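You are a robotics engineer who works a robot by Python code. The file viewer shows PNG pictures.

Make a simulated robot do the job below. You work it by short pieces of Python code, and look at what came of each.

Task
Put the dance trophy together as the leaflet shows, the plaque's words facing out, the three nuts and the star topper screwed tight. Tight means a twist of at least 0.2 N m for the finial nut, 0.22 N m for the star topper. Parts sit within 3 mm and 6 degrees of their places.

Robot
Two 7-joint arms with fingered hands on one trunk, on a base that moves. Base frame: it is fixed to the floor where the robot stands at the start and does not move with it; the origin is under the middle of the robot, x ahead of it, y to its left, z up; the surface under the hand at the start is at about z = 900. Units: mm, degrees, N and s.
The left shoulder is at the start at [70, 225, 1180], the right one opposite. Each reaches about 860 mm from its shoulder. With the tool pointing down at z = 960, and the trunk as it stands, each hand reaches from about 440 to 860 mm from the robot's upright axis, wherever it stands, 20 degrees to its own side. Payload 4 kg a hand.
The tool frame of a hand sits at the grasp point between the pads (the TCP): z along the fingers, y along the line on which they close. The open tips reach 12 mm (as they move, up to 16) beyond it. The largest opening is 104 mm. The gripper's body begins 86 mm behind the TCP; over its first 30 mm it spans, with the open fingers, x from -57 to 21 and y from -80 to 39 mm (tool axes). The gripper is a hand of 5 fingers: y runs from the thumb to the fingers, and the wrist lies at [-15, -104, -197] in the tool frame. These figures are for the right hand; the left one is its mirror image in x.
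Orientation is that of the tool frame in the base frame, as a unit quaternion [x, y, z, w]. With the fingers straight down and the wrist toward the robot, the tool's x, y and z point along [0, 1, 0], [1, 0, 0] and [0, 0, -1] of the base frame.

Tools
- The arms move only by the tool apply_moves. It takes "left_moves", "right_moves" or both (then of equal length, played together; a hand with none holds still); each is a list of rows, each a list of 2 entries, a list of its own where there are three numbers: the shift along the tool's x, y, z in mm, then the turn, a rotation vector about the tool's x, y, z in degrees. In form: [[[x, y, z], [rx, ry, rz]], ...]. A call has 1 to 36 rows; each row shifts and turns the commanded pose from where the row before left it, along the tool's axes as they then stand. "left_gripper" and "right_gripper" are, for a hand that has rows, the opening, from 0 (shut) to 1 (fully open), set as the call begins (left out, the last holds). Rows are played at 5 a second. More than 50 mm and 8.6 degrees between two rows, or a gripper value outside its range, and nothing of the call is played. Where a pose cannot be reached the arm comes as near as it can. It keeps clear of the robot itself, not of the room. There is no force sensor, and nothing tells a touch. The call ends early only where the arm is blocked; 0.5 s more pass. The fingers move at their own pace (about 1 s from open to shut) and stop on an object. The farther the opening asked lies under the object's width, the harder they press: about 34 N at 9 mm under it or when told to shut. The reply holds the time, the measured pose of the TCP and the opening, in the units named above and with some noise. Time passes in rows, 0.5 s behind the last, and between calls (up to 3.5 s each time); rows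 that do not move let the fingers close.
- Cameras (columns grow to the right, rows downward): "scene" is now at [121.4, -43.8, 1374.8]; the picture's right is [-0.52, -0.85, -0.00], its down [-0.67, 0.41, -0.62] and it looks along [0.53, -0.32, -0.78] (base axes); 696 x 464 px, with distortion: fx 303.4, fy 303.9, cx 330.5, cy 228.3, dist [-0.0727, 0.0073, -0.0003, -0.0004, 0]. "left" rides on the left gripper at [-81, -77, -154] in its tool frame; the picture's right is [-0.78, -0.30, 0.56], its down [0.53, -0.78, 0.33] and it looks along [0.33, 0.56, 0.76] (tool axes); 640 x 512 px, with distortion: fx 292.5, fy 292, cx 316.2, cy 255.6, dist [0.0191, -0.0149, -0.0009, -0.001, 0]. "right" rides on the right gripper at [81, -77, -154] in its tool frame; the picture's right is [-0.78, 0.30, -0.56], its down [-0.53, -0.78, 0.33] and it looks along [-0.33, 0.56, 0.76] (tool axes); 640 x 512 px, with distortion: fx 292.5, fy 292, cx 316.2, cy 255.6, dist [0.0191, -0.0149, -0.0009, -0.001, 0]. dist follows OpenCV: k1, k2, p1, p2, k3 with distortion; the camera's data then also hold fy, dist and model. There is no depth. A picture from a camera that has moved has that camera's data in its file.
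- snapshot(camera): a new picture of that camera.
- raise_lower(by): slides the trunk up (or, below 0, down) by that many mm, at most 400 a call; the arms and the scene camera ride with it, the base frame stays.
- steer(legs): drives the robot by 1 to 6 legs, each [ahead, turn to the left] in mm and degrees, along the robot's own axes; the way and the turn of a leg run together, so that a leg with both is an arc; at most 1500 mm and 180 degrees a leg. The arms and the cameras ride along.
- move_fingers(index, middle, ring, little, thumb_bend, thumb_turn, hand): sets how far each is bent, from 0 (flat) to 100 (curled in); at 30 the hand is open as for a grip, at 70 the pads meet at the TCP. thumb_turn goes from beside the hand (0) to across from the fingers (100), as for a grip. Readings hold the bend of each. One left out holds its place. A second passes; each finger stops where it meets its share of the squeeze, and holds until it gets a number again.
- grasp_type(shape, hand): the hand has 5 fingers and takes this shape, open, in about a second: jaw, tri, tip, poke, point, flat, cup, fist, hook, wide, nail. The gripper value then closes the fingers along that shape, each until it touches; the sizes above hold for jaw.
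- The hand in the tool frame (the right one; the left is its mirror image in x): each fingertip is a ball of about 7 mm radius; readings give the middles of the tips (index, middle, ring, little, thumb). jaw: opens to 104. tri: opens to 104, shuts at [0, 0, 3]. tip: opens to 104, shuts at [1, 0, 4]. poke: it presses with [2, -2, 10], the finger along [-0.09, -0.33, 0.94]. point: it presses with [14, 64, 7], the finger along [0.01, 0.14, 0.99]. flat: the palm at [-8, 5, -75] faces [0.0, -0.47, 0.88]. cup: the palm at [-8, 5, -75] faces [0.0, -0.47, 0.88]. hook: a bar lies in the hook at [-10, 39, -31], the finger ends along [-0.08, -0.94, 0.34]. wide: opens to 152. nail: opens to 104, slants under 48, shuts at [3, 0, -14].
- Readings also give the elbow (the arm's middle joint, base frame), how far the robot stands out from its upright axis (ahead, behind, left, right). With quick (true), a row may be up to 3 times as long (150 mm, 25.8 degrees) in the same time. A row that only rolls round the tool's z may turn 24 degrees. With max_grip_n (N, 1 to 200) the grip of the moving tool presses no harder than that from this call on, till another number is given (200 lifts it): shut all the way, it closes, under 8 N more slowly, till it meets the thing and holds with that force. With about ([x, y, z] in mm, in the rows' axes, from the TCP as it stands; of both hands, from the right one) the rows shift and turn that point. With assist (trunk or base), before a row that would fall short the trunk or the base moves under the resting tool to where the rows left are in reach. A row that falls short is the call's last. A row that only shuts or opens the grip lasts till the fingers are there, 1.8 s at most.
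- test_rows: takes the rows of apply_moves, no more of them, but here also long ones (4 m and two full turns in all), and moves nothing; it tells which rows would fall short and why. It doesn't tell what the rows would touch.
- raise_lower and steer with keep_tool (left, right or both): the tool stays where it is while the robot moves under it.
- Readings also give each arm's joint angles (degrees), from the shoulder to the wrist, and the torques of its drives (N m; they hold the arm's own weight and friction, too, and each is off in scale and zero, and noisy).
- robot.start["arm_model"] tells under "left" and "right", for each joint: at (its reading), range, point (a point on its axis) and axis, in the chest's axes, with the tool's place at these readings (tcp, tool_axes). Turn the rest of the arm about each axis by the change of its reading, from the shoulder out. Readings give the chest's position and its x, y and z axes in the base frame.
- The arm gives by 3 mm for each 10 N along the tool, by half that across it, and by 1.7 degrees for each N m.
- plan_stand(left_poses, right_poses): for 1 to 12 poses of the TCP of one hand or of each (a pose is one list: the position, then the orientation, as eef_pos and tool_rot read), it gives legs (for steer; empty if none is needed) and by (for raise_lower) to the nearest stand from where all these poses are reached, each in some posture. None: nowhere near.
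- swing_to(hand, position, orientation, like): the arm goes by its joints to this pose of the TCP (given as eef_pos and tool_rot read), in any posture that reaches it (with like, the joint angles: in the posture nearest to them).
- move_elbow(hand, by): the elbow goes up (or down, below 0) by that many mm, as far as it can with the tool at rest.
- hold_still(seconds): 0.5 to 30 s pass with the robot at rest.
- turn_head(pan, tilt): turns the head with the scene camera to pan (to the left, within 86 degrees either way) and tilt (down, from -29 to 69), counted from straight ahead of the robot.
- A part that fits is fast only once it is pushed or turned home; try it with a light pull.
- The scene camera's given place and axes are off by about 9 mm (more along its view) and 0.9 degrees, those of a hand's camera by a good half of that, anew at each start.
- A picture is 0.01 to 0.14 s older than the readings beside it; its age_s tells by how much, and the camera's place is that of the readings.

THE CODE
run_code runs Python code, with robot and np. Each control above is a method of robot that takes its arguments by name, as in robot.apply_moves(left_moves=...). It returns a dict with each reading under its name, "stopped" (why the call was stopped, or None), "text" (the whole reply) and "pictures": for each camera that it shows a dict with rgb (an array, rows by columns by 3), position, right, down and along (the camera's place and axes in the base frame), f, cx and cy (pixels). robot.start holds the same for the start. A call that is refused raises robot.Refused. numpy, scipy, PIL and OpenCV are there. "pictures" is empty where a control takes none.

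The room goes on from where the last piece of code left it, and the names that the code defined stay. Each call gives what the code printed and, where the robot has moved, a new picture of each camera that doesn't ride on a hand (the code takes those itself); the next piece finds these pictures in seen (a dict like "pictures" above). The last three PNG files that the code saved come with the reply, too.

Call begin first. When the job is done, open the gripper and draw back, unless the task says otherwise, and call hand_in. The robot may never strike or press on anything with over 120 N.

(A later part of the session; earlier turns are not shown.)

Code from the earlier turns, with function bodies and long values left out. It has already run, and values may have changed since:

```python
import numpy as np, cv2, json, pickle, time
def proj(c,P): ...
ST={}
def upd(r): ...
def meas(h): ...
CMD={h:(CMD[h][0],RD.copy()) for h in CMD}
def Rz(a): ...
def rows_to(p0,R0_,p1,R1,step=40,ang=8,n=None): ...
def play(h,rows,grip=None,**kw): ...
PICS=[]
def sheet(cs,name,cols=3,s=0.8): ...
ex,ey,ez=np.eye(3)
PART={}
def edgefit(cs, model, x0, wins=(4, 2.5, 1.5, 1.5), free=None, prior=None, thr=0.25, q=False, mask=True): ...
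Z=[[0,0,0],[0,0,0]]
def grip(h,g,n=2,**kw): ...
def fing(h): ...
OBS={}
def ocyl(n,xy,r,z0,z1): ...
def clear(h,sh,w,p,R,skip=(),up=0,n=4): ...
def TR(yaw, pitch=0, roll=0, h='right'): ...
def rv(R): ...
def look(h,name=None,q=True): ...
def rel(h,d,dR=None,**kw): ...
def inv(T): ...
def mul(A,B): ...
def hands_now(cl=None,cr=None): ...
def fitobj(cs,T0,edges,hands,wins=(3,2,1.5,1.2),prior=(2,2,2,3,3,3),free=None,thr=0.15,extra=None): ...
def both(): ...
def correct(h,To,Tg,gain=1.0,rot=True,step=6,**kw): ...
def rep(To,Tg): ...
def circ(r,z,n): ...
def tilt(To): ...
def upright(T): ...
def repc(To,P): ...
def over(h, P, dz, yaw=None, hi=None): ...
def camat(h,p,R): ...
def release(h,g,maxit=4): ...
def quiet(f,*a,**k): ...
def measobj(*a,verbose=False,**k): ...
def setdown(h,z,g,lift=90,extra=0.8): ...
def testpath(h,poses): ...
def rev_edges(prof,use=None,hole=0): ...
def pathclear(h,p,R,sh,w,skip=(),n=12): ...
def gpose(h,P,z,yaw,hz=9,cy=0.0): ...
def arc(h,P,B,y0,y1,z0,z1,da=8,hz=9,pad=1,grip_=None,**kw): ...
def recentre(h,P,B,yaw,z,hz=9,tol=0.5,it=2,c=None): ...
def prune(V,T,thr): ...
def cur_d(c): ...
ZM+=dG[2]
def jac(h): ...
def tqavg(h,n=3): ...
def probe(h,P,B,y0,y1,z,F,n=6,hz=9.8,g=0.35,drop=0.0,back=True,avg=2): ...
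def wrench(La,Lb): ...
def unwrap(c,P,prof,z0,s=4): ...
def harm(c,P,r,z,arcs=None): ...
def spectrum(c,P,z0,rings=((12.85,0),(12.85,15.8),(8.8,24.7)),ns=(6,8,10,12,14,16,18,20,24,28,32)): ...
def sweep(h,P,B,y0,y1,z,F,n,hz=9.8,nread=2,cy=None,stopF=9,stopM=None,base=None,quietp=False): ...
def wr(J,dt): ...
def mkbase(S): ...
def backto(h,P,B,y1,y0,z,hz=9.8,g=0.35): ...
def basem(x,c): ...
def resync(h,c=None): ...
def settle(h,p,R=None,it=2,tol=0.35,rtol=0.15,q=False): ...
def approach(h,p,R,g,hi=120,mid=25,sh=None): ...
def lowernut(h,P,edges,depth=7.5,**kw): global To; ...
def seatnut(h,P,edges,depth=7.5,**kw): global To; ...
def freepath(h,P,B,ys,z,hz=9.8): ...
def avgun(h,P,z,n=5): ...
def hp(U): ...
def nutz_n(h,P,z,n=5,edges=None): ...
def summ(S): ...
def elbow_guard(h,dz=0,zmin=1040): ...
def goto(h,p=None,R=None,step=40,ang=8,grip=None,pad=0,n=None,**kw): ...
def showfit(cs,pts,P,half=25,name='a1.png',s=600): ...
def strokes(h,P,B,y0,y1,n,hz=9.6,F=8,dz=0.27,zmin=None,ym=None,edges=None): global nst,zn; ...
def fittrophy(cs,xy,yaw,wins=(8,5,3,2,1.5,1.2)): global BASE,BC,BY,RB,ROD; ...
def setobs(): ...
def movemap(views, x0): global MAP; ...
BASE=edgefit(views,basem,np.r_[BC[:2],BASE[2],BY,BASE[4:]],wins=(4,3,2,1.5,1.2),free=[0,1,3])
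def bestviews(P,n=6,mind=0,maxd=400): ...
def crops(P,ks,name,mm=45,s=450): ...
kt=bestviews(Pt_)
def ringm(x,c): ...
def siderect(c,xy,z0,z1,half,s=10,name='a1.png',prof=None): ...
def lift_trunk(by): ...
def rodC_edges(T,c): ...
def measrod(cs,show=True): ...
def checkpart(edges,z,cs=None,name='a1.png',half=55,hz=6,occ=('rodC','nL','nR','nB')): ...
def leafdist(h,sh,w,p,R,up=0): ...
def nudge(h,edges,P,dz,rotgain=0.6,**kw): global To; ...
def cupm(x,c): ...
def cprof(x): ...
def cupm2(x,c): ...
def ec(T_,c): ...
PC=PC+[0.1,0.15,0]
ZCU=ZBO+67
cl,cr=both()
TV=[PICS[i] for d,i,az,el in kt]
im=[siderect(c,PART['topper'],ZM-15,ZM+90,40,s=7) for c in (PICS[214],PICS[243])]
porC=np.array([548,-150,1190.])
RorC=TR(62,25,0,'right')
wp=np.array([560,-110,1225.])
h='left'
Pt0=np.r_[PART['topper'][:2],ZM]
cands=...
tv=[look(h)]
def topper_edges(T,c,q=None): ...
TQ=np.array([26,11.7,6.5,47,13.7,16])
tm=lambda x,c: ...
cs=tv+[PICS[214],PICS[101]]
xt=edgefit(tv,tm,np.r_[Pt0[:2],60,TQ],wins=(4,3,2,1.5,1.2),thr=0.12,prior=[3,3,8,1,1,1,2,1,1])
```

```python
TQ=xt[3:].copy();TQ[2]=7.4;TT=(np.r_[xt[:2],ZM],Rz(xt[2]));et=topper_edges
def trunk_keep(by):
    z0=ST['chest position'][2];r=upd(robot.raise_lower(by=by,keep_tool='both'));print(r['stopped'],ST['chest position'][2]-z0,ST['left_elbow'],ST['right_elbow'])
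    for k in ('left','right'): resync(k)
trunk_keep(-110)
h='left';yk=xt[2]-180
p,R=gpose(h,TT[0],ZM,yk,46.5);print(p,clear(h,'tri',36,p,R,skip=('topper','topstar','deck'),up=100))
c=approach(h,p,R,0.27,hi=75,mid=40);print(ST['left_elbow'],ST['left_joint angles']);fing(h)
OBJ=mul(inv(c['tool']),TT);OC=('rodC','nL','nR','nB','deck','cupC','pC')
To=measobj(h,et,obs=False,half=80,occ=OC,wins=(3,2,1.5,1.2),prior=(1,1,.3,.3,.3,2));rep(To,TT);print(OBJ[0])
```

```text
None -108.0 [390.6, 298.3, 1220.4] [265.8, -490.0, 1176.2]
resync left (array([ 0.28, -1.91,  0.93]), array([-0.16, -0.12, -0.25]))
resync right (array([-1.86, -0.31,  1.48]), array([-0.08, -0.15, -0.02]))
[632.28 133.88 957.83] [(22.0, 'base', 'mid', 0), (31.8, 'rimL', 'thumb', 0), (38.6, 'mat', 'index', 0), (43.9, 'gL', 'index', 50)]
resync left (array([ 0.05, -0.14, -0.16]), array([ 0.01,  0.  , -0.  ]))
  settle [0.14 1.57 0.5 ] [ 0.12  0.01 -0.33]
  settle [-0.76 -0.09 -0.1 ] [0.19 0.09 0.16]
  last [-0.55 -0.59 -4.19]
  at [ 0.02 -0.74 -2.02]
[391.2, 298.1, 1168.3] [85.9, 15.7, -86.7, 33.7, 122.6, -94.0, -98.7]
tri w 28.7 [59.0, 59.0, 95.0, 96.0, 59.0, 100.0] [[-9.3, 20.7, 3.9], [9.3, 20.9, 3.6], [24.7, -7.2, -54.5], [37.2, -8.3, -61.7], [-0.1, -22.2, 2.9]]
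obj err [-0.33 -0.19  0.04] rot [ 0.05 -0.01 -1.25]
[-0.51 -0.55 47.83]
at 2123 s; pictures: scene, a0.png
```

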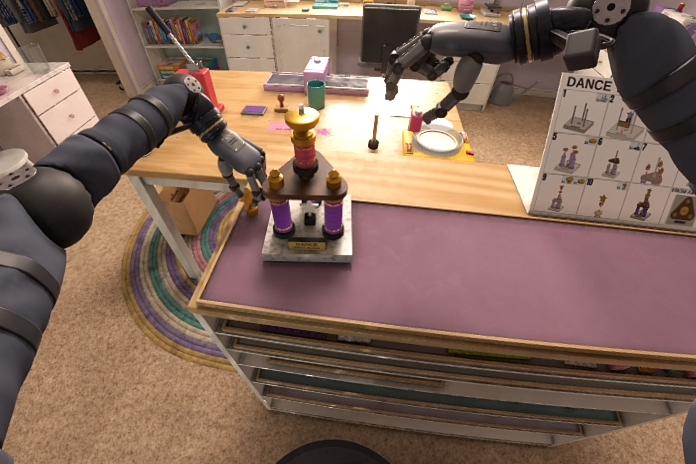

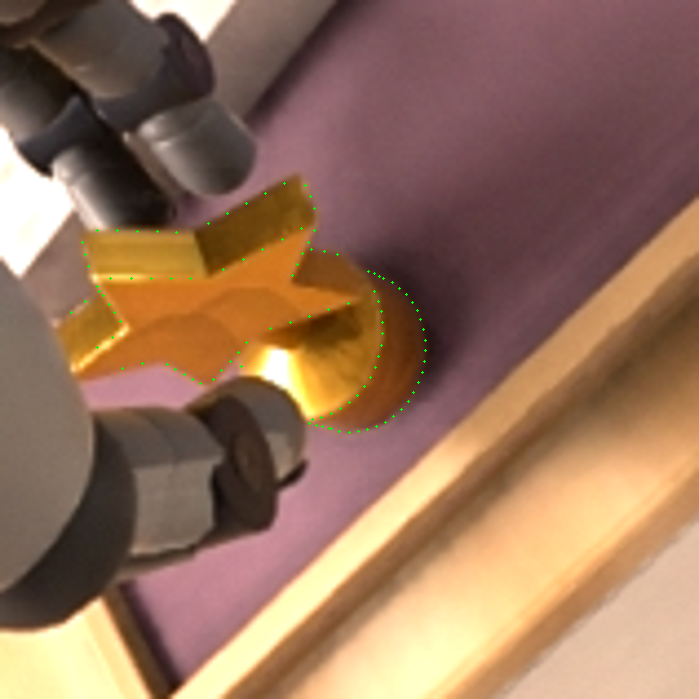

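```python
rel(h,[0,0,3],pad=2);c=look(h);print(c['tool'][0]-p)
grip(h,0,7,max_grip_n=8);fing(h)
c=look(h);OBJ=mul(inv(c['tool']),To)
rel(h,[0,0,14],step=4,pad=2);fing(h)
To=measobj(h,et,obs=False,half=80,occ=OC,wins=(4,2.5,1.5,1.2),prior=(2,2,2,3,3,3));rep(To,TT);print(OBJ[0],tilt(To))
OBS.pop('topper',None);OBS.pop('topstar',None)
```

```text
[-0.34  0.16  1.04]
tri w 4.5 [69.0, 69.0, 100.0, 100.0, 67.0, 100.0] [[-9.0, 9.3, 3.5], [9.1, 7.9, 4.1], [24.5, -6.1, -64.6], [35.5, -6.7, -68.8], [-0.3, -12.7, 3.0]]
tri w 4.5 [69.0, 69.0, 100.0, 100.0, 67.0, 100.0] [[-9.0, 9.3, 3.5], [9.1, 7.9, 4.1], [25.3, -4.7, -65.2], [36.5, -5.3, -70.7], [0.2, -10.9, 3.3]]
obj err [ 0.14  1.5  13.33] rot [1.47 0.81 3.63]
[-0.36 -1.76 52.15] [ 0.85 -1.44]
at 2128 s; pictures: scene, a0.png
```

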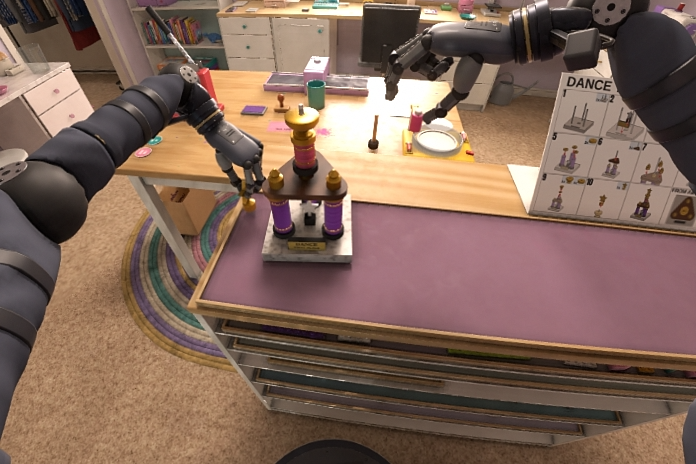

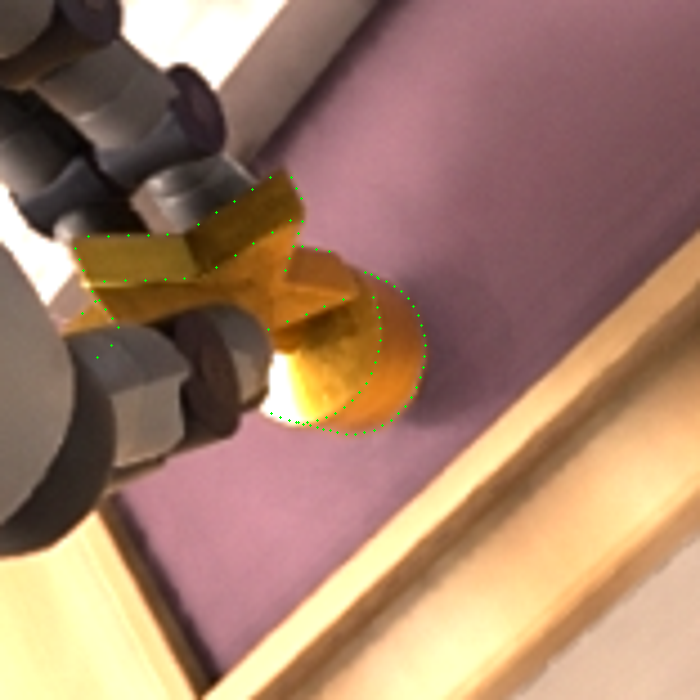

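```python
rel(h,[3,8,50],step=10);rel(h,[-15,25,90],step=18,pad=1)
z0=ST['chest position'][2];r=upd(robot.raise_lower(by=150,keep_tool='right'));print(r['stopped'],ST['chest position'][2]-z0)
CMD[h]=(CMD[h][0]+[0,0,150],CMD[h][1]);resync('left');resync('right');print(CMD[h][0],ST['left_elbow'],ST['right_elbow'],ST['left_joint angles'])
To=measobj(h,et,obs=False,half=80,occ=OC,wins=(4,2.5,1.5,1.2),prior=(2,2,2,3,3,3));print(OBJ[0],tilt(To))
ZT=ZCU+34.0
pre=[over(h,np.array([580,130,1205.]),0,-60),over(h,np.array([570,70,1205.]),0,0),over(h,PC,20,25)]
for a,b in ((70,-110),(55,-125),(40,-140),(85,-95)):
    print(a,b);testpath(h,pre+[gpose(h,PC,ZT+5,y,48) for y in (a,(a+b)/2,b)])
```

```text
None 148.20000000000005
resync left (array([ 0.53, -0.26, -1.44]), array([-0.24,  0.09,  0.18]))
resync right (array([ 0.13, -0.15, -2.15]), array([-0.  ,  0.03, -0.  ]))
[ 620.39  167.43 1262.64] [385.1, 309.2, 1391.8] [235.4, -503.5, 1271.0] [99.5, 18.8, -83.0, 33.8, 124.9, -107.7, -91.6]
[ 1.27 -3.63 52.15] [-1.38 -2.45]
70 -110
26 ['every row is in reach']
55 -125
25 ['every row is in reach']
40 -140
24 ['every row is in reach']
85 -95
27 ['every row is in reach']
at 2134 s; pictures: scene, a0.png
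```

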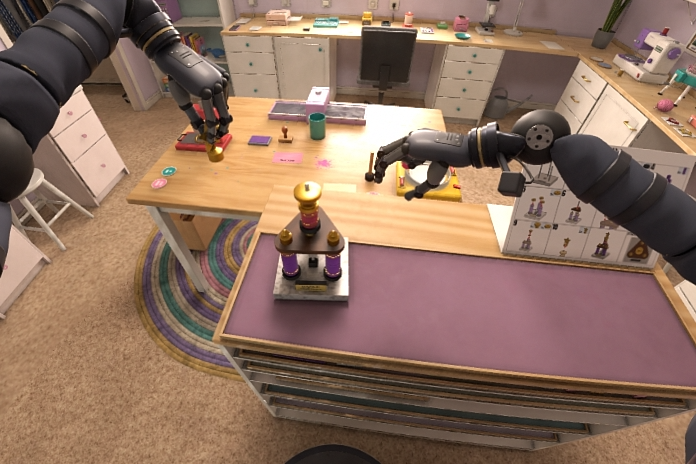

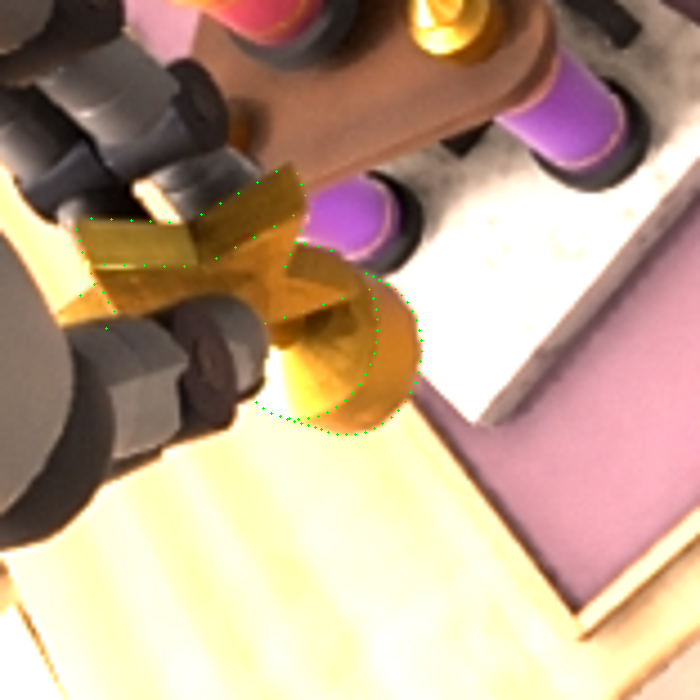

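```python
pre=[over(h,np.array([585,135,1208.]),0,-60),over(h,np.array([572,80,1208.]),0,10),over(h,PC,26,35)]
for i,(p,R) in enumerate(pre):
    r=goto(h,p,R,step=20,ang=6,pad=2 if i==1 else 0);print(ST['left_elbow'],ST['left_joint angles'])
    if r['stopped']:break
    if i==1:
        To=measobj(h,et,obs=False,half=80,occ=OC,wins=(4,2.5,1.5,1.2),prior=(2,2,2,3,3,3));print(OBJ[0],tilt(To));pre[2]=over(h,PC,26,35)
        etip=rev_edges([(4,-12),(4,-1.2),(2.9,0)],use=(2,));rs=[]
        for k in range(3):
            cl,cr=both();Tr,x=quiet(fitobj,[cl,cr],(PC,np.eye(3)),etip,hands_now(cl,cr),wins=(2.5,1.5,1.2),free=[0,1,2],prior=(1,1,1,1,1,1));rs.append(x[:3])
        print(np.array(rs));showfit([cl,cr],fitobj.pts,PC-[0,0,5],half=25)
p,R=over(h,PC,14,35);goto(h,p,R,step=6,pad=2)
OC=('nL','nR','nB')
To=measobj(h,et,half=75,occ=OC,wins=(4,2.5,1.5,1.2),more=[PC+circ(3,0,12)[0]],verbose=True);repc(To,PC);print(OBJ[0]);fing(h)
```

```text
[310.1, 443.8, 1397.0] [103.4, 44.5, -89.7, 89.1, 110.2, -61.3, -16.7]
[340.3, 362.1, 1472.9] [118.3, 27.4, -104.5, 102.9, 74.0, -79.6, 87.0]
[-0.44 -4.78 47.24] [-1.42 -0.93]
[[-0.76  0.63 -0.12]
 [-0.78  0.54 -0.04]
 [-0.79  0.47 -0.15]]
[367.1, 246.9, 1479.7] [116.2, 7.4, -104.1, 85.5, 80.5, -94.8, 109.1]
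  views 2 n 221 med px 0.26 sd [0.09 0.15 0.09 0.22 0.13 0.7 ]
  in-hand change [ 0.63  1.96 -3.81 -0.64 -0.17  0.26]
  off [-0.25  2.09 11.32] tilt [0.02 0.48]
[ 0.84 -3.23 51.07]
tri w 5.6 [70.0, 70.0, 100.0, 100.0, 67.0, 100.0] [[-8.1, 8.2, 2.8], [8.9, 8.0, 4.3], [25.1, -4.5, -66.9], [36.5, -5.3, -70.7], [1.0, -11.7, 3.2]]
at 2142 s; pictures: scene, a1.png, a0.png
```

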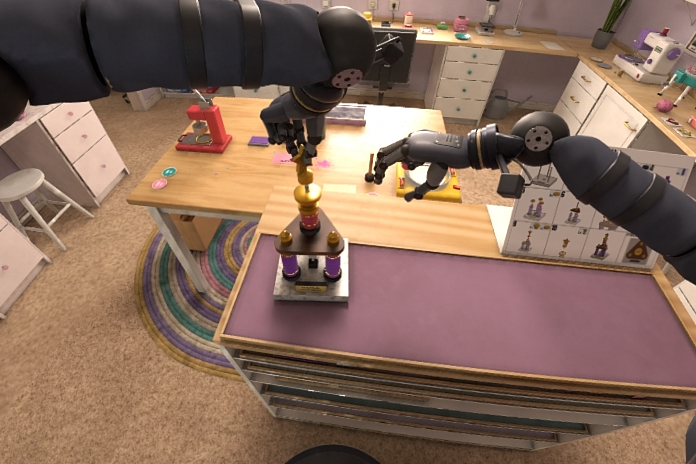

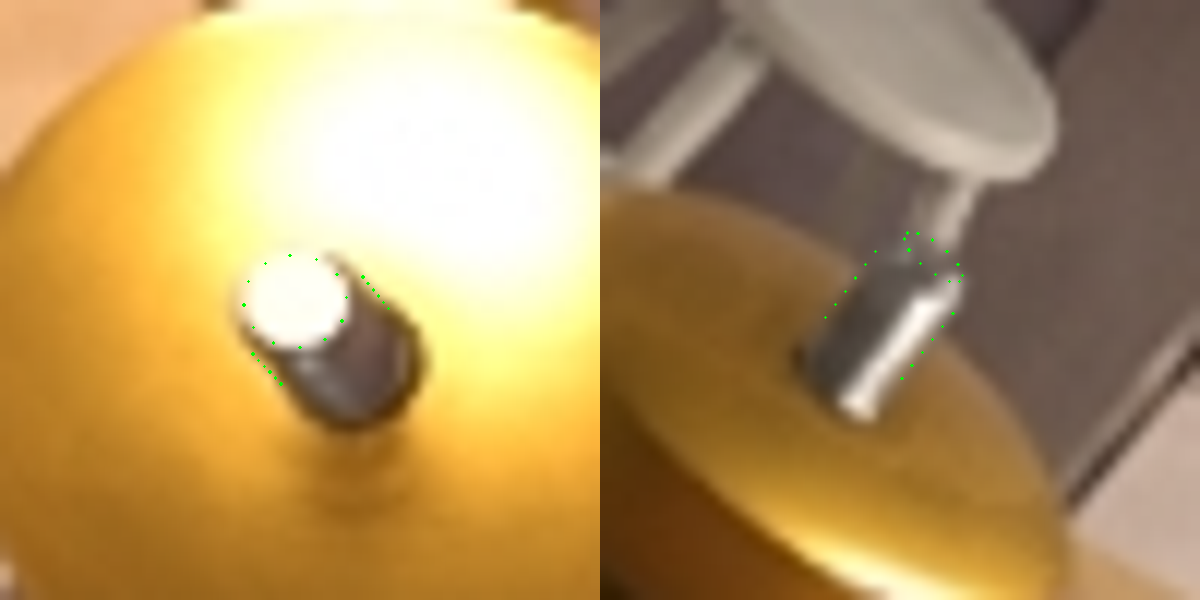

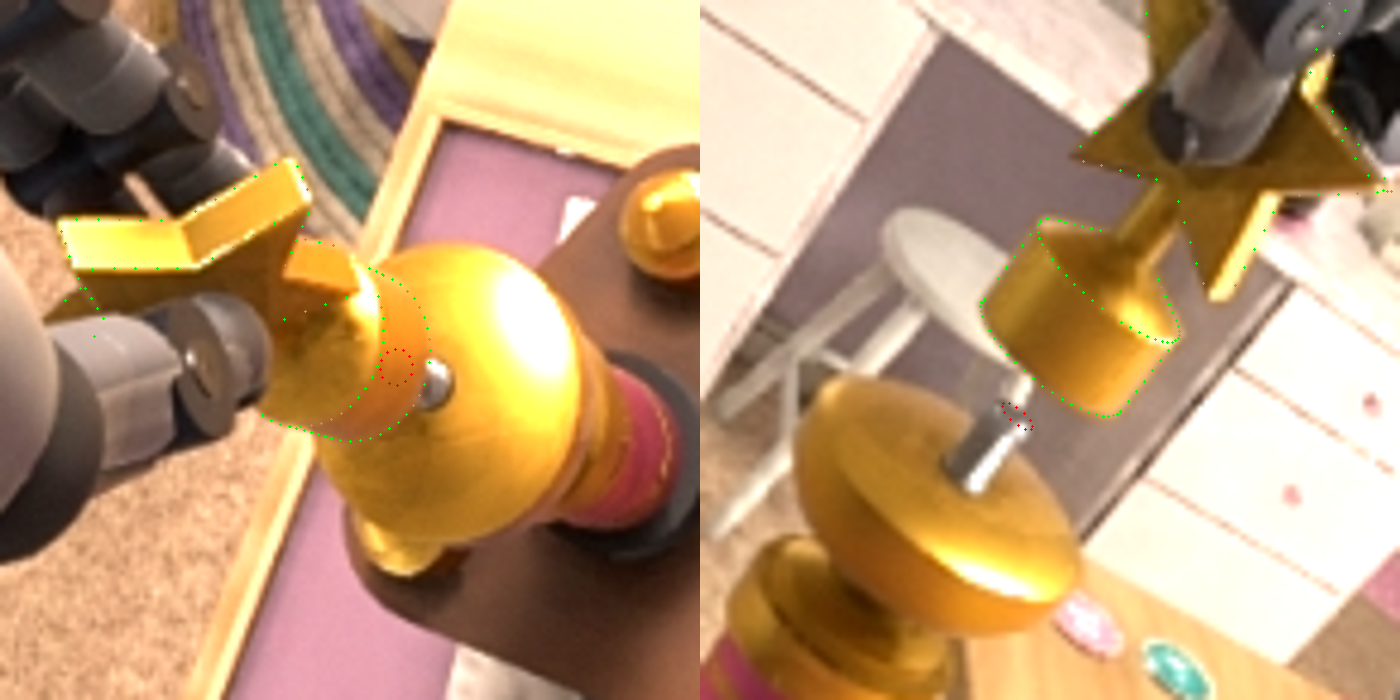

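```python
Tcu,x=quiet(fitobj,[cl,cr],(np.r_[PC[:2],ZCU-0.3],np.eye(3)),ec,hands_now(cl,cr),wins=(3,2,1.5,1.2),prior=(1,1,1,.5,.5,1),extra=lambda c,P:np.linalg.norm(proj(c,P)-proj(c,(To[0]+[0,0,8])[None]),axis=1)>(26 if c is cl else 0));print('cup',x)
PT=PC+[-0.7,0.4,0]
correct(h,To,(PT+[0,0,7],upright(To)))
To=measobj(h,et,half=75,occ=OC,more=[PT+circ(3,0,12)[0]]);repc(To,PT)
def yawof(T): return np.degrees(np.arctan2(T[1][1,0],T[1][0,0]))
print(yawof(To))
ok=seatnut(h,PT,et,half=75,occ=OC);print(ok,yawof(To),OBJ[0]);fing(h)
```

```text
cup [-0.79  0.71 -0.05  0.38 -0.08 -0.  ]
  off [-0.16  0.35  7.39] tilt [-0.42  0.33]
-144.66122439516988
  off [ 1.34 -1.52  3.95] tilt [-0.91  0.52]
  off [0.64 0.11 3.1 ] tilt [-0.22  0.17]
  off [-0.33  0.03  1.59] tilt [-0.    0.16]
  off [-0.18 -0.59 -0.49] tilt [1.09 0.63]
     [ 0.48 -0.14  0.63] 6.4
  off [-0.76 -0.21 -3.72] tilt [0.88 0.15]
     [-0.41 -0.45  0.38] 6.4
  off [-0.21 -0.69 -6.33] tilt [1.25 0.33]
     [ 0.01 -0.88  0.74] 6.4
  off [-0.26 -0.16 -9.52] tilt [0.2  0.14]
     [-0.32 -0.84  0.05] 3.4
True -144.7319165331005 [-0.36 -3.   50.73]
tri w 3.4 [70.0, 70.0, 100.0, 100.0, 68.0, 100.0] [[-9.6, 7.3, 2.3], [9.0, 7.0, 3.8], [25.1, -4.5, -66.9], [36.5, -5.3, -70.7], [-0.7, -10.2, 2.9]]
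at 2148 s; pictures: scene, a0.png
```

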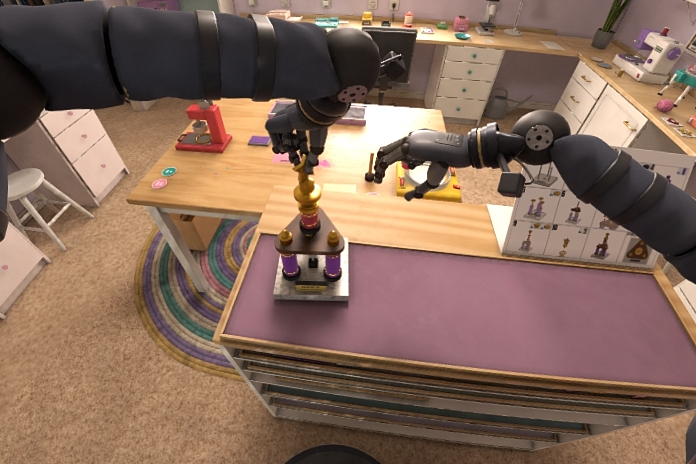

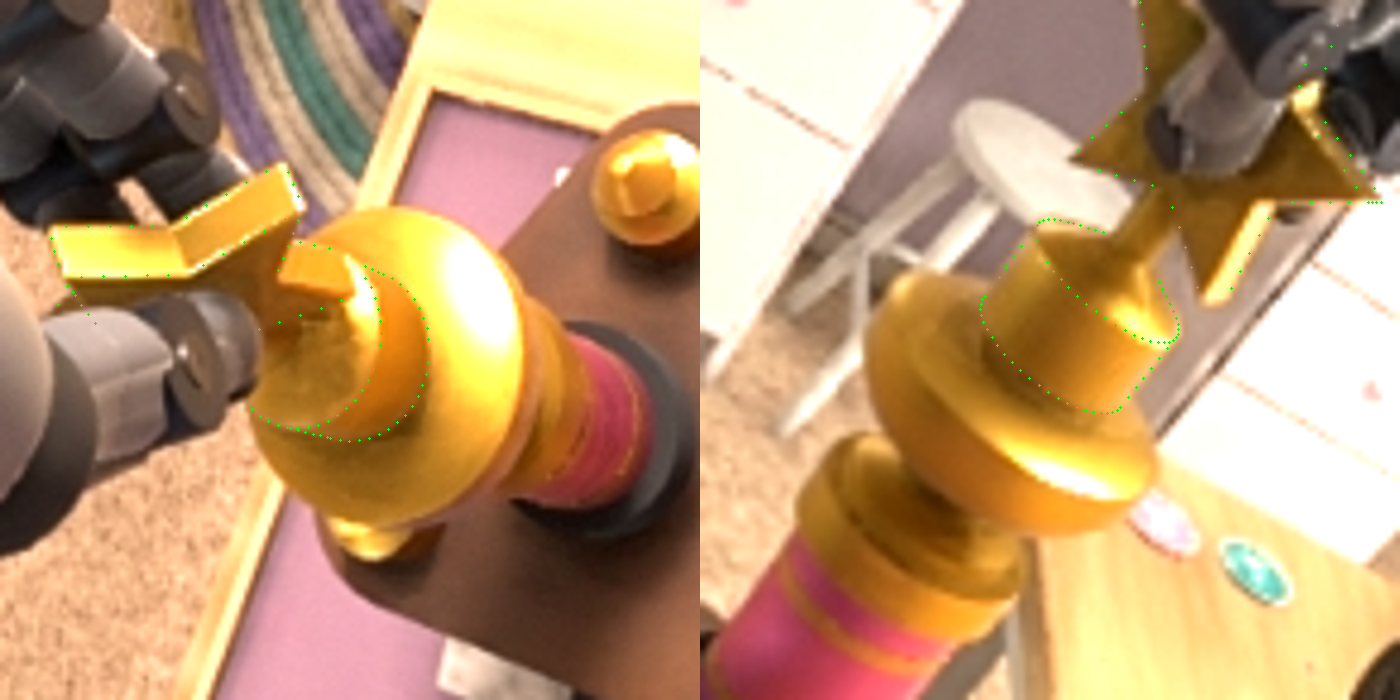

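```python
zn=To[0][2];HZ=47.3;ya=35.0
p_,R_=gpose(h,PT,zn,ya,HZ);print(cl['tool'][0]-p_,rv(cl['tool'][1]@R_.T),rv(CMD[h][1]@R_.T))
# turn about the rod's axis from the present commanded pose
ax=np.r_[PT[:2],0]+(CMD[h][0]-cl['tool'][0])*[1,1,0]
def turn_about(h,ax,da,dz=0,step=6,pad=1):
    n=int(np.ceil(abs(da)/step));p0_,Ra=CMD[h];rows=[];pa,Rb=p0_,Ra
    for t in np.arange(1,n+1)/n:
        p=ax+Rz(da*t)@(p0_-ax)+ez*dz*t;R=Rz(da*t)@Ra;rows+=rows_to(pa,Rb,p,R,ang=8.5);pa,Rb=p,R
    r=play(h,rows+[Z]*pad);CMD[h]=meas(h) if r['stopped'] else (pa,Rb);return r
turn_about(h,ax,-35,-0.6)
To=measobj(h,et,half=75,occ=OC);repc(To,PT);print(yawof(To),OBJ[0]);fing(h)
release(h,0.62);resync(h)
def topnow(h,yaw,z,n=1,name='a0.png',wins=(4,2.5,1.5,1.2)):
    global cl,cr,To
    o=[]
    for i in range(n):
        cl,cr=both();T0=(np.r_[PT[:2],z],Rz(yaw))
        To,x=quiet(fitobj,[cl,cr],T0,et,hands_now(cl,cr),wins=wins,prior=(1,1,1.5,1,1,8));o.append(np.r_[To[0]-np.r_[PT[:2],ZT],tilt(To),yaw+x[5]])
    o=np.mean(o,0);print('topper off',o[:3],'tilt',o[3:5],'yaw %.1f'%o[5],'n',len(edgefit.s.fun),np.median(abs(edgefit.s.fun)).round(2))
    if name: showfit([cl,cr],fitobj.pts,To[0]+[0,0,35],half=62,s=600,name=name)
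    return o
o=topnow(h,yawof(To),zn,2)
```

```text
[ 1.89  0.28 -0.03] [ 1.77 -0.11 -0.09] [ 1.49 -0.26 -0.04]
  off [-0.18 -0.05 -9.38] tilt [-0.13  0.17]
-172.55564125126696 [-0.72 -2.97 50.71]
tri w 4.3 [70.0, 70.0, 100.0, 100.0, 67.0, 100.0] [[-10.2, 8.5, 4.8], [8.4, 5.7, 3.3], [25.1, -4.5, -66.9], [36.5, -5.3, -70.7], [0.2, -9.8, 1.6]]
tri w 63.2 [46.0, 45.0, 95.0, 96.0, 46.0, 99.0] [[-9.3, 38.4, 4.4], [8.9, 38.8, 4.0], [25.2, -7.0, -56.3], [36.2, -8.0, -61.2], [-0.4, -39.6, 3.0]]
resync left (array([-0.38, -0.65,  0.84]), array([ 0.16,  0.02, -0.16]))
topper off [-0.2 -0.1  4.8] tilt [-0.13  0.05] yaw -172.2 n 248 0.23
at 2152 s; pictures: scene, a0.png
```

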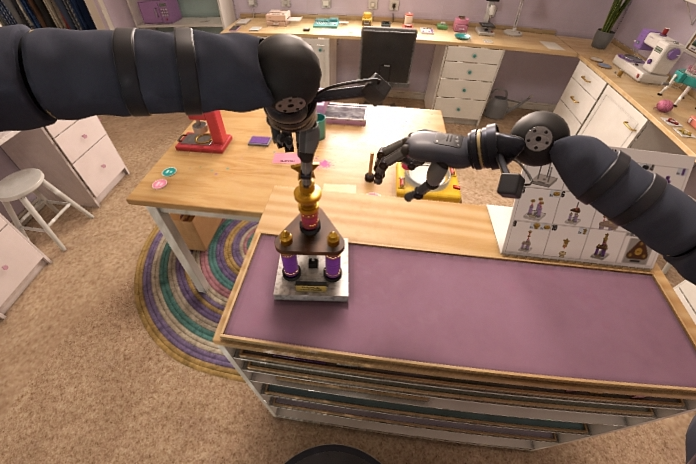

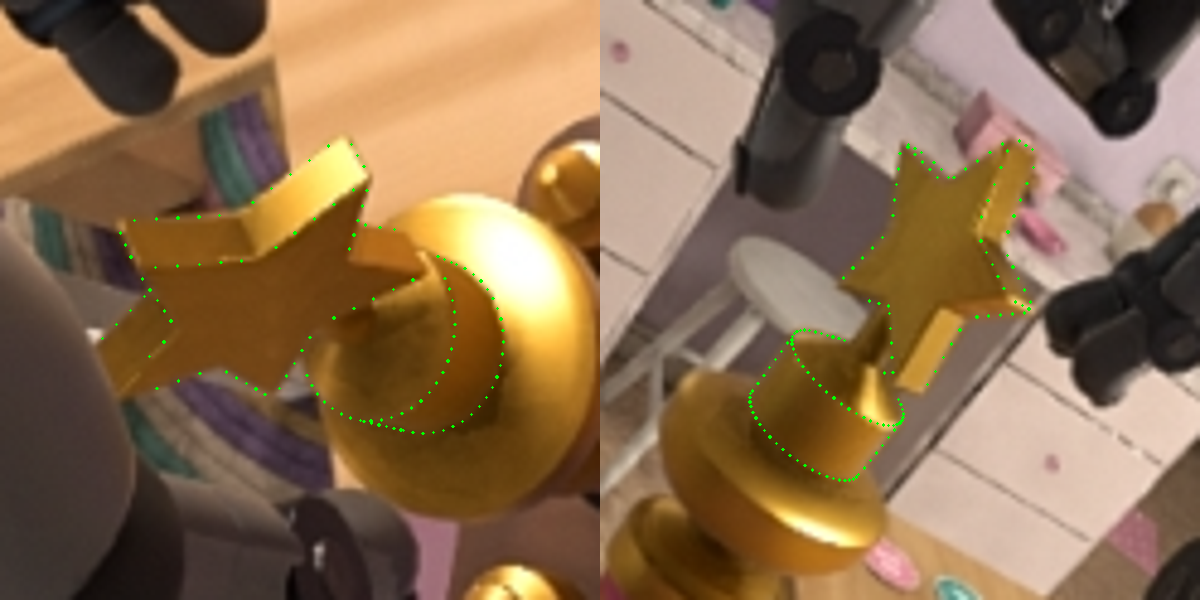

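```python
PT=PT+[-0.2,-0.1,0];zn=ZT+4.8
def gpose(h,P,z,yaw,hz=9,cy=None):
    R=TR(yaw,0,0,h);return np.r_[P[:2],z+hz]-R@[0,(-1.0 if hz>30 else 0.0) if cy is None else cy,3.5],R
grip(h,0.66,3)
KS=[55,25,-5,-35,-65,-95,-125];BS={k:(np.zeros(3),np.eye(3)) for k in KS}
e=recentre(h,PT,BS,0,zn,HZ);print(e)
arc(h,PT,BS,0,55,zn,zn,hz=HZ,pad=2)
E_=freepath(h,PT,BS,[54]+KS+KS,zn,hz=HZ)
```

```text
[0.19 0.21 0.31]
55 [-0.28 -0.2   0.76] [-0.1  -0.06  0.05] [376.9, 215.3, 1458.6] [112.0, 1.2, -105.8, 76.7, 84.9, -102.8, 124.3] [0.7, 0.1, 1341.0]
25 [-0.5  -0.65  0.13] [0.15 0.09 0.05] [372.3, 266.7, 1466.8] [113.2, 10.3, -104.9, 90.4, 76.8, -88.2, 103.8] [0.9, -0.8, 1339.6]
-5 [-0.04 -0.5  -0.54] [0.16 0.1  0.1 ] [365.5, 318.1, 1459.5] [112.4, 19.7, -103.8, 97.5, 73.9, -70.9, 77.7] [0.8, -0.6, 1339.4]
-35 [0.96 0.14 0.3 ] [ 0.17 -0.09  0.1 ] [360.3, 355.6, 1432.2] [108.5, 26.6, -100.0, 96.2, 83.2, -56.8, 40.2] [1.3, 0.5, 1339.0]
-65 [ 0.37  0.07 -0.43] [-0.09  0.01  0.26] [365.4, 364.2, 1393.4] [100.7, 27.9, -91.5, 87.1, 103.2, -57.0, -6.5] [-0.1, -0.0, 1340.6]
-95 [-0.39 -0.38 -0.44] [-0.18 -0.12  0.1 ] [384.0, 328.9, 1365.7] [94.7, 21.7, -82.8, 71.3, 117.7, -73.4, -46.7] [0.3, -0.1, 1338.9]
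-125 [-0.02  0.21  0.45] [-0.32 -0.12  0.13] [398.6, 264.1, 1364.5] [94.1, 10.4, -80.2, 50.9, 123.5, -95.1, -79.2] [0.5, 0.3, 1336.0]
55 [-0.82 -1.07  0.58] [0.14 0.02 0.27] [374.9, 207.1, 1469.5] [114.1, 0.2, -108.8, 76.2, 87.9, -100.8, 124.5] [1.3, 0.1, 1340.5]
25 [-0.86 -1.31 -0.04] [0.07 0.12 0.33] [367.7, 262.3, 1475.6] [115.4, 9.7, -107.6, 90.4, 79.0, -86.1, 104.6] [1.2, 0.2, 1340.7]
-5 [-0.32 -0.47  0.65] [ 0.09 -0.04  0.15] [360.5, 318.3, 1461.5] [113.9, 19.4, -105.4, 97.6, 74.9, -69.6, 78.1] [0.2, -0.9, 1339.7]
-35 [ 0.63 -0.55 -0.13] [ 0.16 -0.07  0.17] [356.5, 356.8, 1437.3] [109.2, 26.4, -101.2, 96.3, 83.5, -55.9, 40.7] [0.8, 0.4, 1339.4]
-65 [ 1.4  -0.9  -0.13] [-0.25 -0.05  0.34] [366.2, 360.7, 1395.5] [101.2, 27.7, -92.4, 87.0, 103.7, -56.3, -6.4] [0.9, -0.1, 1341.7]
-95 [ 0.77 -1.21 -0.53] [-0.26 -0.19  0.22] [383.2, 329.9, 1370.7] [95.2, 21.7, -84.0, 71.3, 118.5, -72.5, -47.0] [0.2, 0.8, 1339.3]
-125 [ 0.55 -0.33 -1.35] [-0.34  0.06  0.25] [397.7, 266.3, 1366.6] [93.9, 10.3, -80.7, 50.7, 123.8, -94.6, -79.5] [-0.6, 0.6, 1340.1]
at 2179 s; pictures: scene
```

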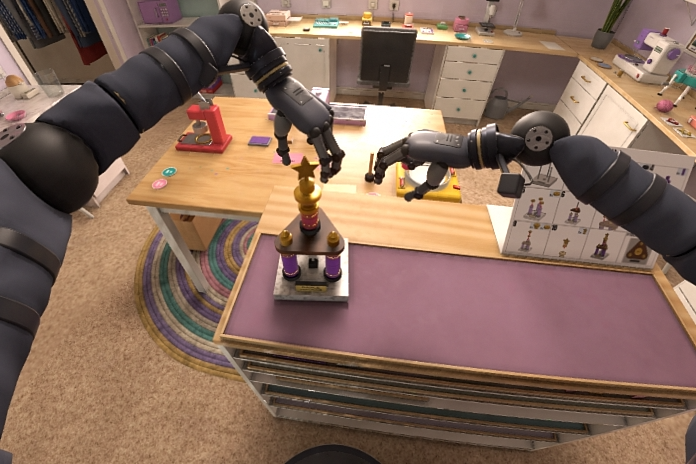

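```python
b0,r0_=BS[55];Em=(np.array(E_[:7])+np.array(E_[7:]))/2
BS={k:(b0-e*0.8,r0_) for k,e in zip(KS,Em)}
ysum=7.8   # unwrapped heading of the star's face
def tstroke(ya,yb,F=10,back=55,n=2):
    global zn,ysum
    e=recentre(h,PT,BS,ya,zn,HZ)
    grip(h,0.2,4,max_grip_n=F);grip(h,0,5);w0=ST[h+'_gripper_width'];dz=1.25*(ya-yb)/360
    r=arc(h,PT,BS,ya,yb,zn-0.2,zn-0.2-dz,da=7,hz=HZ);zn-=dz
    c=look(h);print('start',-e,'end',c['tool'][0]-gpose(h,PT,zn,yb,HZ)[0],'w',w0,ST[h+'_gripper_width'],np.array(ST[h+'_fingertips'])[[0,1,4],:2].tolist())
    if r['stopped']: raise RuntimeError
    quiet(release,h,0.66)
    ysum+=(yb+6-ysum+90)%180-90 if False else 0
    o=topnow(h,yb+6,zn,n);d=(o[5]-yb);ysum=ysum-((ysum-o[5])%180 if (ysum-o[5])%180>60 else (ysum-o[5])%180+180)
    print('  lag %.1f total turn %.0f'%(d,35.3-ysum))
    if back is not None: arc(h,PT,BS,yb,back,zn,zn,hz=HZ,pad=2)
    return o
arc(h,PT,BS,-125,5,zn,zn,hz=HZ,pad=2)
o=tstroke(5,-125)
if abs(o[5]+125)<15: o=tstroke(55,-125)
print(ST['left_elbow'])
```

```text
start [-0.37  0.43 -0.05] end [-0.06 -0.29  0.01] w 6.3 6.8 [[-9.6, 7.8], [9.1, 7.4], [-0.8, -12.2]]
topper off [-0.17  0.64  4.23] tilt [-0.02  0.31] yaw -118.5 n 196 0.28
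  lag 6.5 total turn 154
start [ 0.59  0.15 -0.26] end [-0.13 -0.28  0.64] w 2.3 1.2 [[-9.0, 9.1], [8.9, 7.5], [-0.7, -12.7]]
topper off [-0.02  0.22  3.84] tilt [-0.11  0.2 ] yaw -116.5 n 207 0.22
  lag 8.5 total turn 332
[363.5, 200.8, 1486.9]
at 2218 s; pictures: scene, a0.png
```

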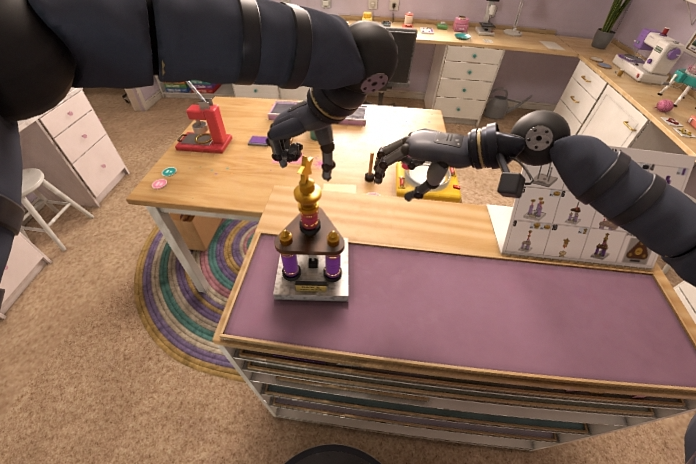

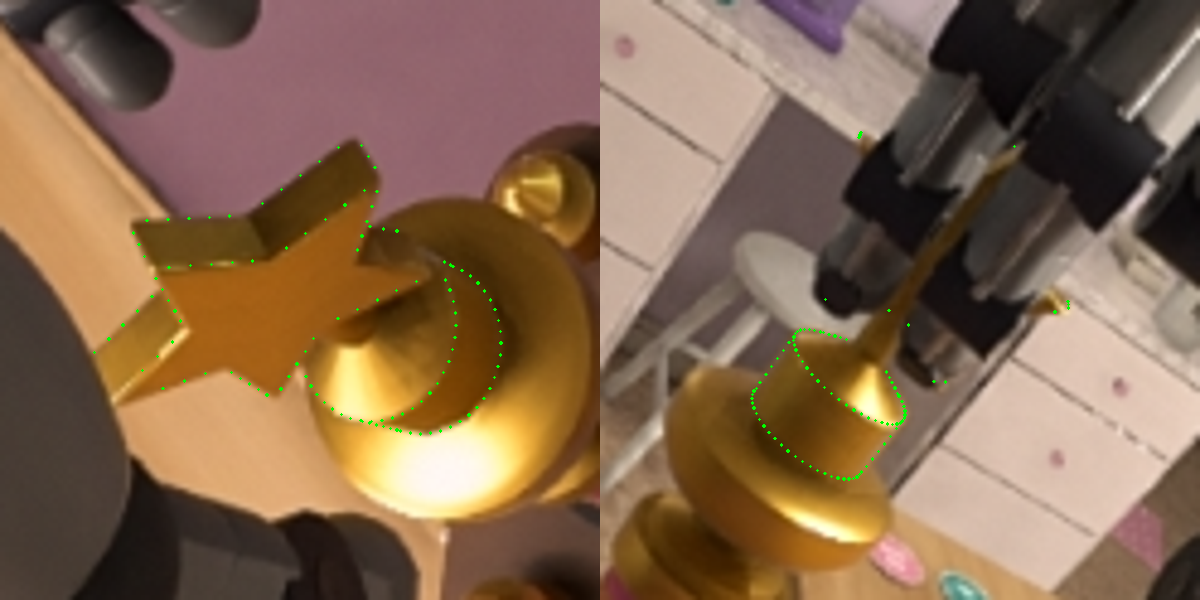

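```python
PT=PT+[-0.05,0.25,0]
for i in range(5):
    if ST['left_elbow'][2]>1490:
        r=upd(robot.move_elbow(hand='left',by=-25));print('elbow',ST['left_elbow'],ST['left_joint angles'])
    o=tstroke(57,-125,back=57)
    if abs(o[5]+125)>14 or np.abs(o[:2]).max()>1.5: print('CHECK');break
print(zn-ZT,ST['left_elbow'])
```

```text
start [-0.24 -0.73  0.26] end [ 0.22  0.28 -0.49] w 4.8 4.0 [[-8.6, 9.6], [9.0, 7.4], [1.1, -11.1]]
topper off [0.19 0.16 3.16] tilt [-0.04  0.15] yaw -118.2 n 201 0.27
  lag 6.8 total turn 513
start [0.2  0.4  0.84] end [-0.09 -0.05  0.95] w 3.6 2.6 [[-7.8, 9.8], [7.6, 6.6], [0.7, -10.7]]
topper off [0.22 0.27 2.44] tilt [-0.01  0.48] yaw -117.7 n 200 0.29
  lag 7.3 total turn 693
start [-0.55 -0.19  0.06] end [ 0.16 -1.75  0.2 ] w 2.2 2.6 [[-7.6, 6.7], [9.0, 6.5], [-0.2, -12.3]]
topper off [0.2  0.2  1.78] tilt [-0.11  0.16] yaw -121.5 n 196 0.29
  lag 3.5 total turn 877
start [-0.34 -0.45 -0.4 ] end [ 0.76  0.25 -0.48] w 3.3 3.2 [[-8.9, 10.0], [9.2, 9.1], [-1.0, -10.7]]
topper off [0.32 0.15 1.08] tilt [-0.11  0.42] yaw -119.7 n 196 0.3
  lag 5.3 total turn 1055
start [-0.04 -0.75 -1.09] end [ 0.56  0.01 -0.55] w 4.3 3.1 [[-8.2, 8.6], [9.2, 8.2], [-1.4, -11.1]]
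topper off [-0.02 -0.22  0.55] tilt [-0.1   0.47] yaw -117.9 n 194 0.32
  lag 7.1 total turn 1233
0.5638888888893234 [365.6, 197.7, 1486.9]
at 2307 s; pictures: scene, a0.png
```

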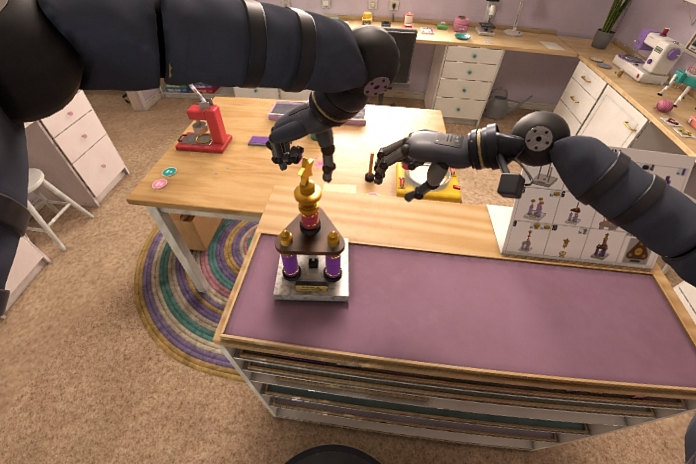

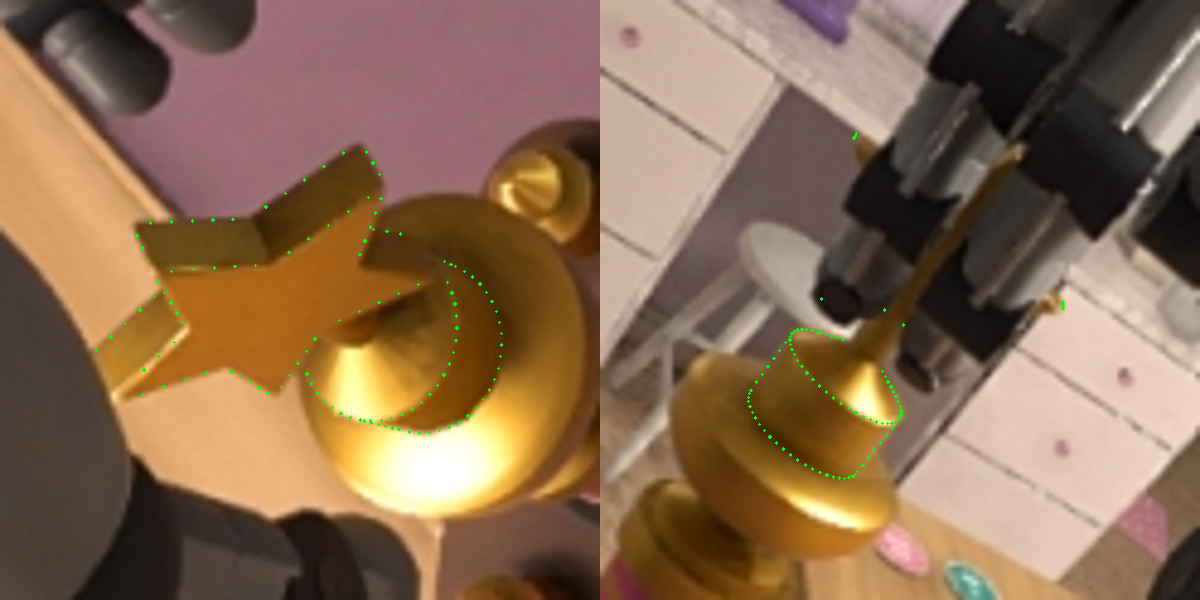

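```python
def seekseat(ya,yb,ys,F=10,step=20,maxlag=15):
    # ys: the star's present heading on the same branch as the hand's yaw
    global zn,ysum
    recentre(h,PT,BS,ya,zn,HZ);grip(h,0.2,4,max_grip_n=F);grip(h,0,5);y=ya;lag=ys-ya
    while y>yb+1:
        y2=max(yb,y-step);dz=1.25*(y-y2)/360
        r=arc(h,PT,BS,y,y2,zn-0.2,zn-0.2-dz,da=5,hz=HZ);zn=max(zn-dz,ZT-0.3);y=y2
        o=quiet(topnow,h,y+max(lag,5)+2,zn,1,wins=(5,3,2,1.5,1.2));ysum+=o[5]-ys;ys=o[5];lag=ys-y
        print('hand %.0f star %.1f lag %.1f total %.0f'%(y,ys,lag,35.3-ysum),'off',o[:3],'tilt',o[3:5],'w',ST[h+'_gripper_width'],np.array(ST[h+'_fingertips'])[[0,1,4],:2].tolist())
        if r['stopped'] or lag>maxlag: break
    return y,ys
yh,ys=seekseat(57,-125,62.1)
```

```text
hand 37 star 48.0 lag 11.0 total 1247 off [ 0.34  0.38 -0.04] tilt [0.28 0.07] w 6.4 [[-8.0, 9.1], [9.5, 6.7], [-1.5, -11.1]]
hand 17 star 28.5 lag 11.5 total 1267 off [ 0.2  -0.34  0.43] tilt [-0.03  0.08] w 5.1 [[-8.0, 9.1], [9.5, 6.7], [-1.5, -11.1]]
hand -3 star 7.9 lag 10.9 total 1287 off [ 0.13 -0.26  0.41] tilt [0.06 0.17] w 5.1 [[-8.1, 9.6], [9.5, 6.7], [0.5, -11.1]]
hand -23 star -12.1 lag 10.9 total 1307 off [-0.09 -0.16  0.38] tilt [0.25 0.48] w 5.0 [[-9.2, 10.2], [9.5, 6.7], [0.5, -11.1]]
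hand -43 star -33.0 lag 10.0 total 1328 off [ 0.27 -0.15  0.53] tilt [-0.59  0.35] w 5.0 [[-9.2, 10.2], [9.5, 6.7], [0.5, -11.1]]
hand -63 star -53.0 lag 10.0 total 1348 off [-0.13 -0.1   0.25] tilt [0.27 0.01] w 5.0 [[-9.2, 10.2], [9.5, 6.7], [0.5, -11.1]]
hand -83 star -70.5 lag 12.5 total 1366 off [-0.25  0.15  0.  ] tilt [0.57 0.09] w 4.2 [[-7.8, 10.8], [7.8, 7.0], [0.5, -11.1]]
hand -103 star -83.8 lag 19.2 total 1379 off [ 0.39 -0.11 -0.26] tilt [-0.36  0.01] w 3.5 [[-7.8, 10.8], [9.6, 5.9], [-0.8, -11.5]]
at 2322 s; pictures: scene, a0.png
```

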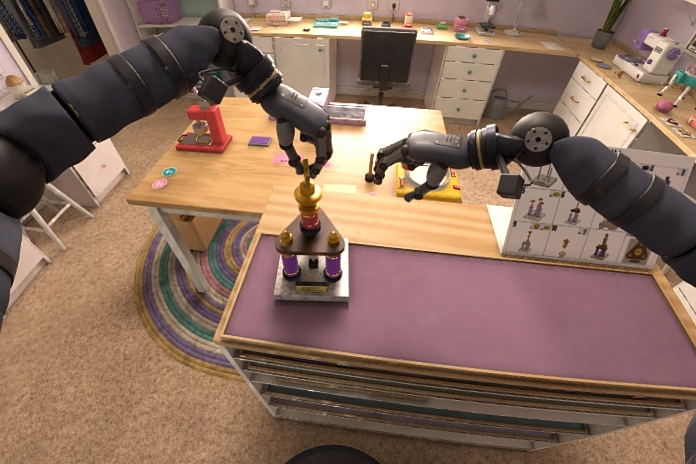

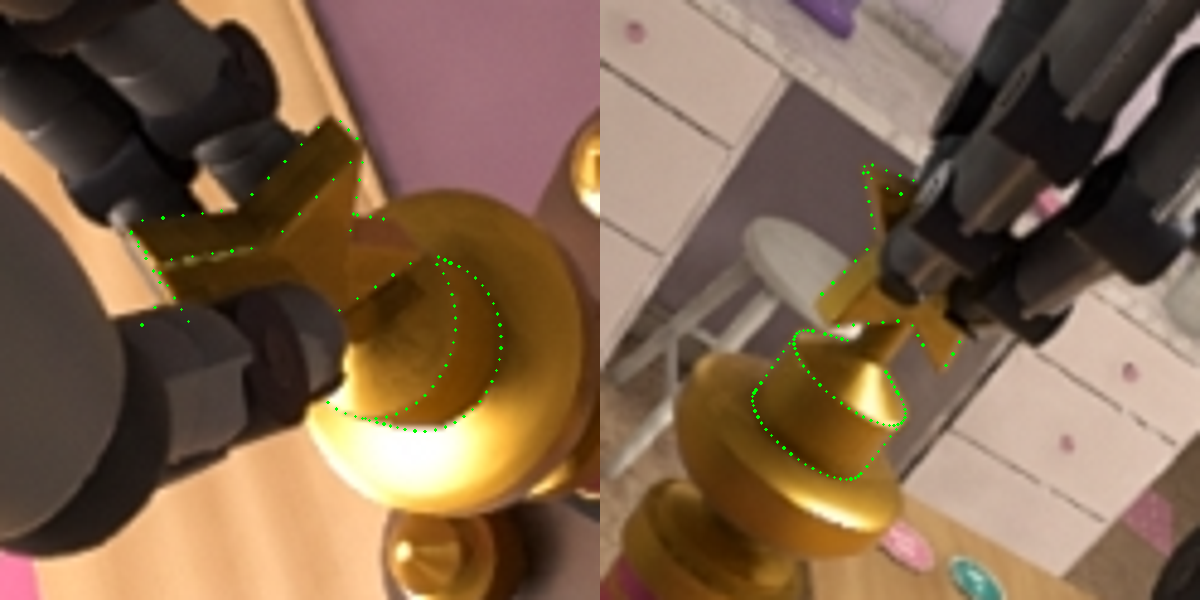

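```python
release(h,0.68)
o=topnow(h,ys,zn,2);ysum+=o[5]-ys;ys=o[5]
CX,CY=0.0,-1.0
def gpose(h,P,z,yaw,hz=9,cy=None):
    R=TR(yaw,0,0,h);return np.r_[P[:2],z+hz]-R@[CX,CY,3.5],R
zn=ZT
arc(h,PT,BS,yh,20,zn,zn,hz=HZ,pad=1);arc(h,PT,BS,20,64,zn,zn+4,hz=HZ,pad=1)
HW=51.5;CX,CY=-4.5,-0.7
grip(h,0.75,3);arc(h,PT,BS,64,64,zn,zn,hz=HW,pad=2)
Sb=sweep(h,PT,BS,64,-36,zn,0,20,hz=HW,nread=3);bs=mkbase(Sb)
arc(h,PT,BS,-36,64,zn,zn,hz=HW,pad=2);print(ST['left_joint angles'],ST['left_elbow'])
o=topnow(h,ys+180,zn,2);print(ysum)
```

```text
tri w 69.9 [43.0, 43.0, 95.0, 96.0, 44.0, 99.0] [[-7.7, 42.5, 3.4], [8.6, 42.4, 4.8], [25.1, -7.1, -55.5], [36.2, -7.3, -61.5], [0.6, -44.0, 2.6]]
topper off [ 0.41  0.05 -0.14] tilt [-0.25  0.27] yaw -82.8 n 223 0.27
baseline rms [0.21 0.19 0.15 0.18 0.04 0.03 0.03] read sd [0.41 0.32 0.31 0.38 0.05 0.06 0.05]
[113.7, -1.5, -109.1, 72.6, 91.0, -104.6, 130.4] [373.0, 200.0, 1467.2]
topper off [ 0.47 -0.28  0.01] tilt [-0.19  0.32] yaw 97.0 n 226 0.26
-1342.8540686480014
at 2370 s; pictures: scene, a0.png
```

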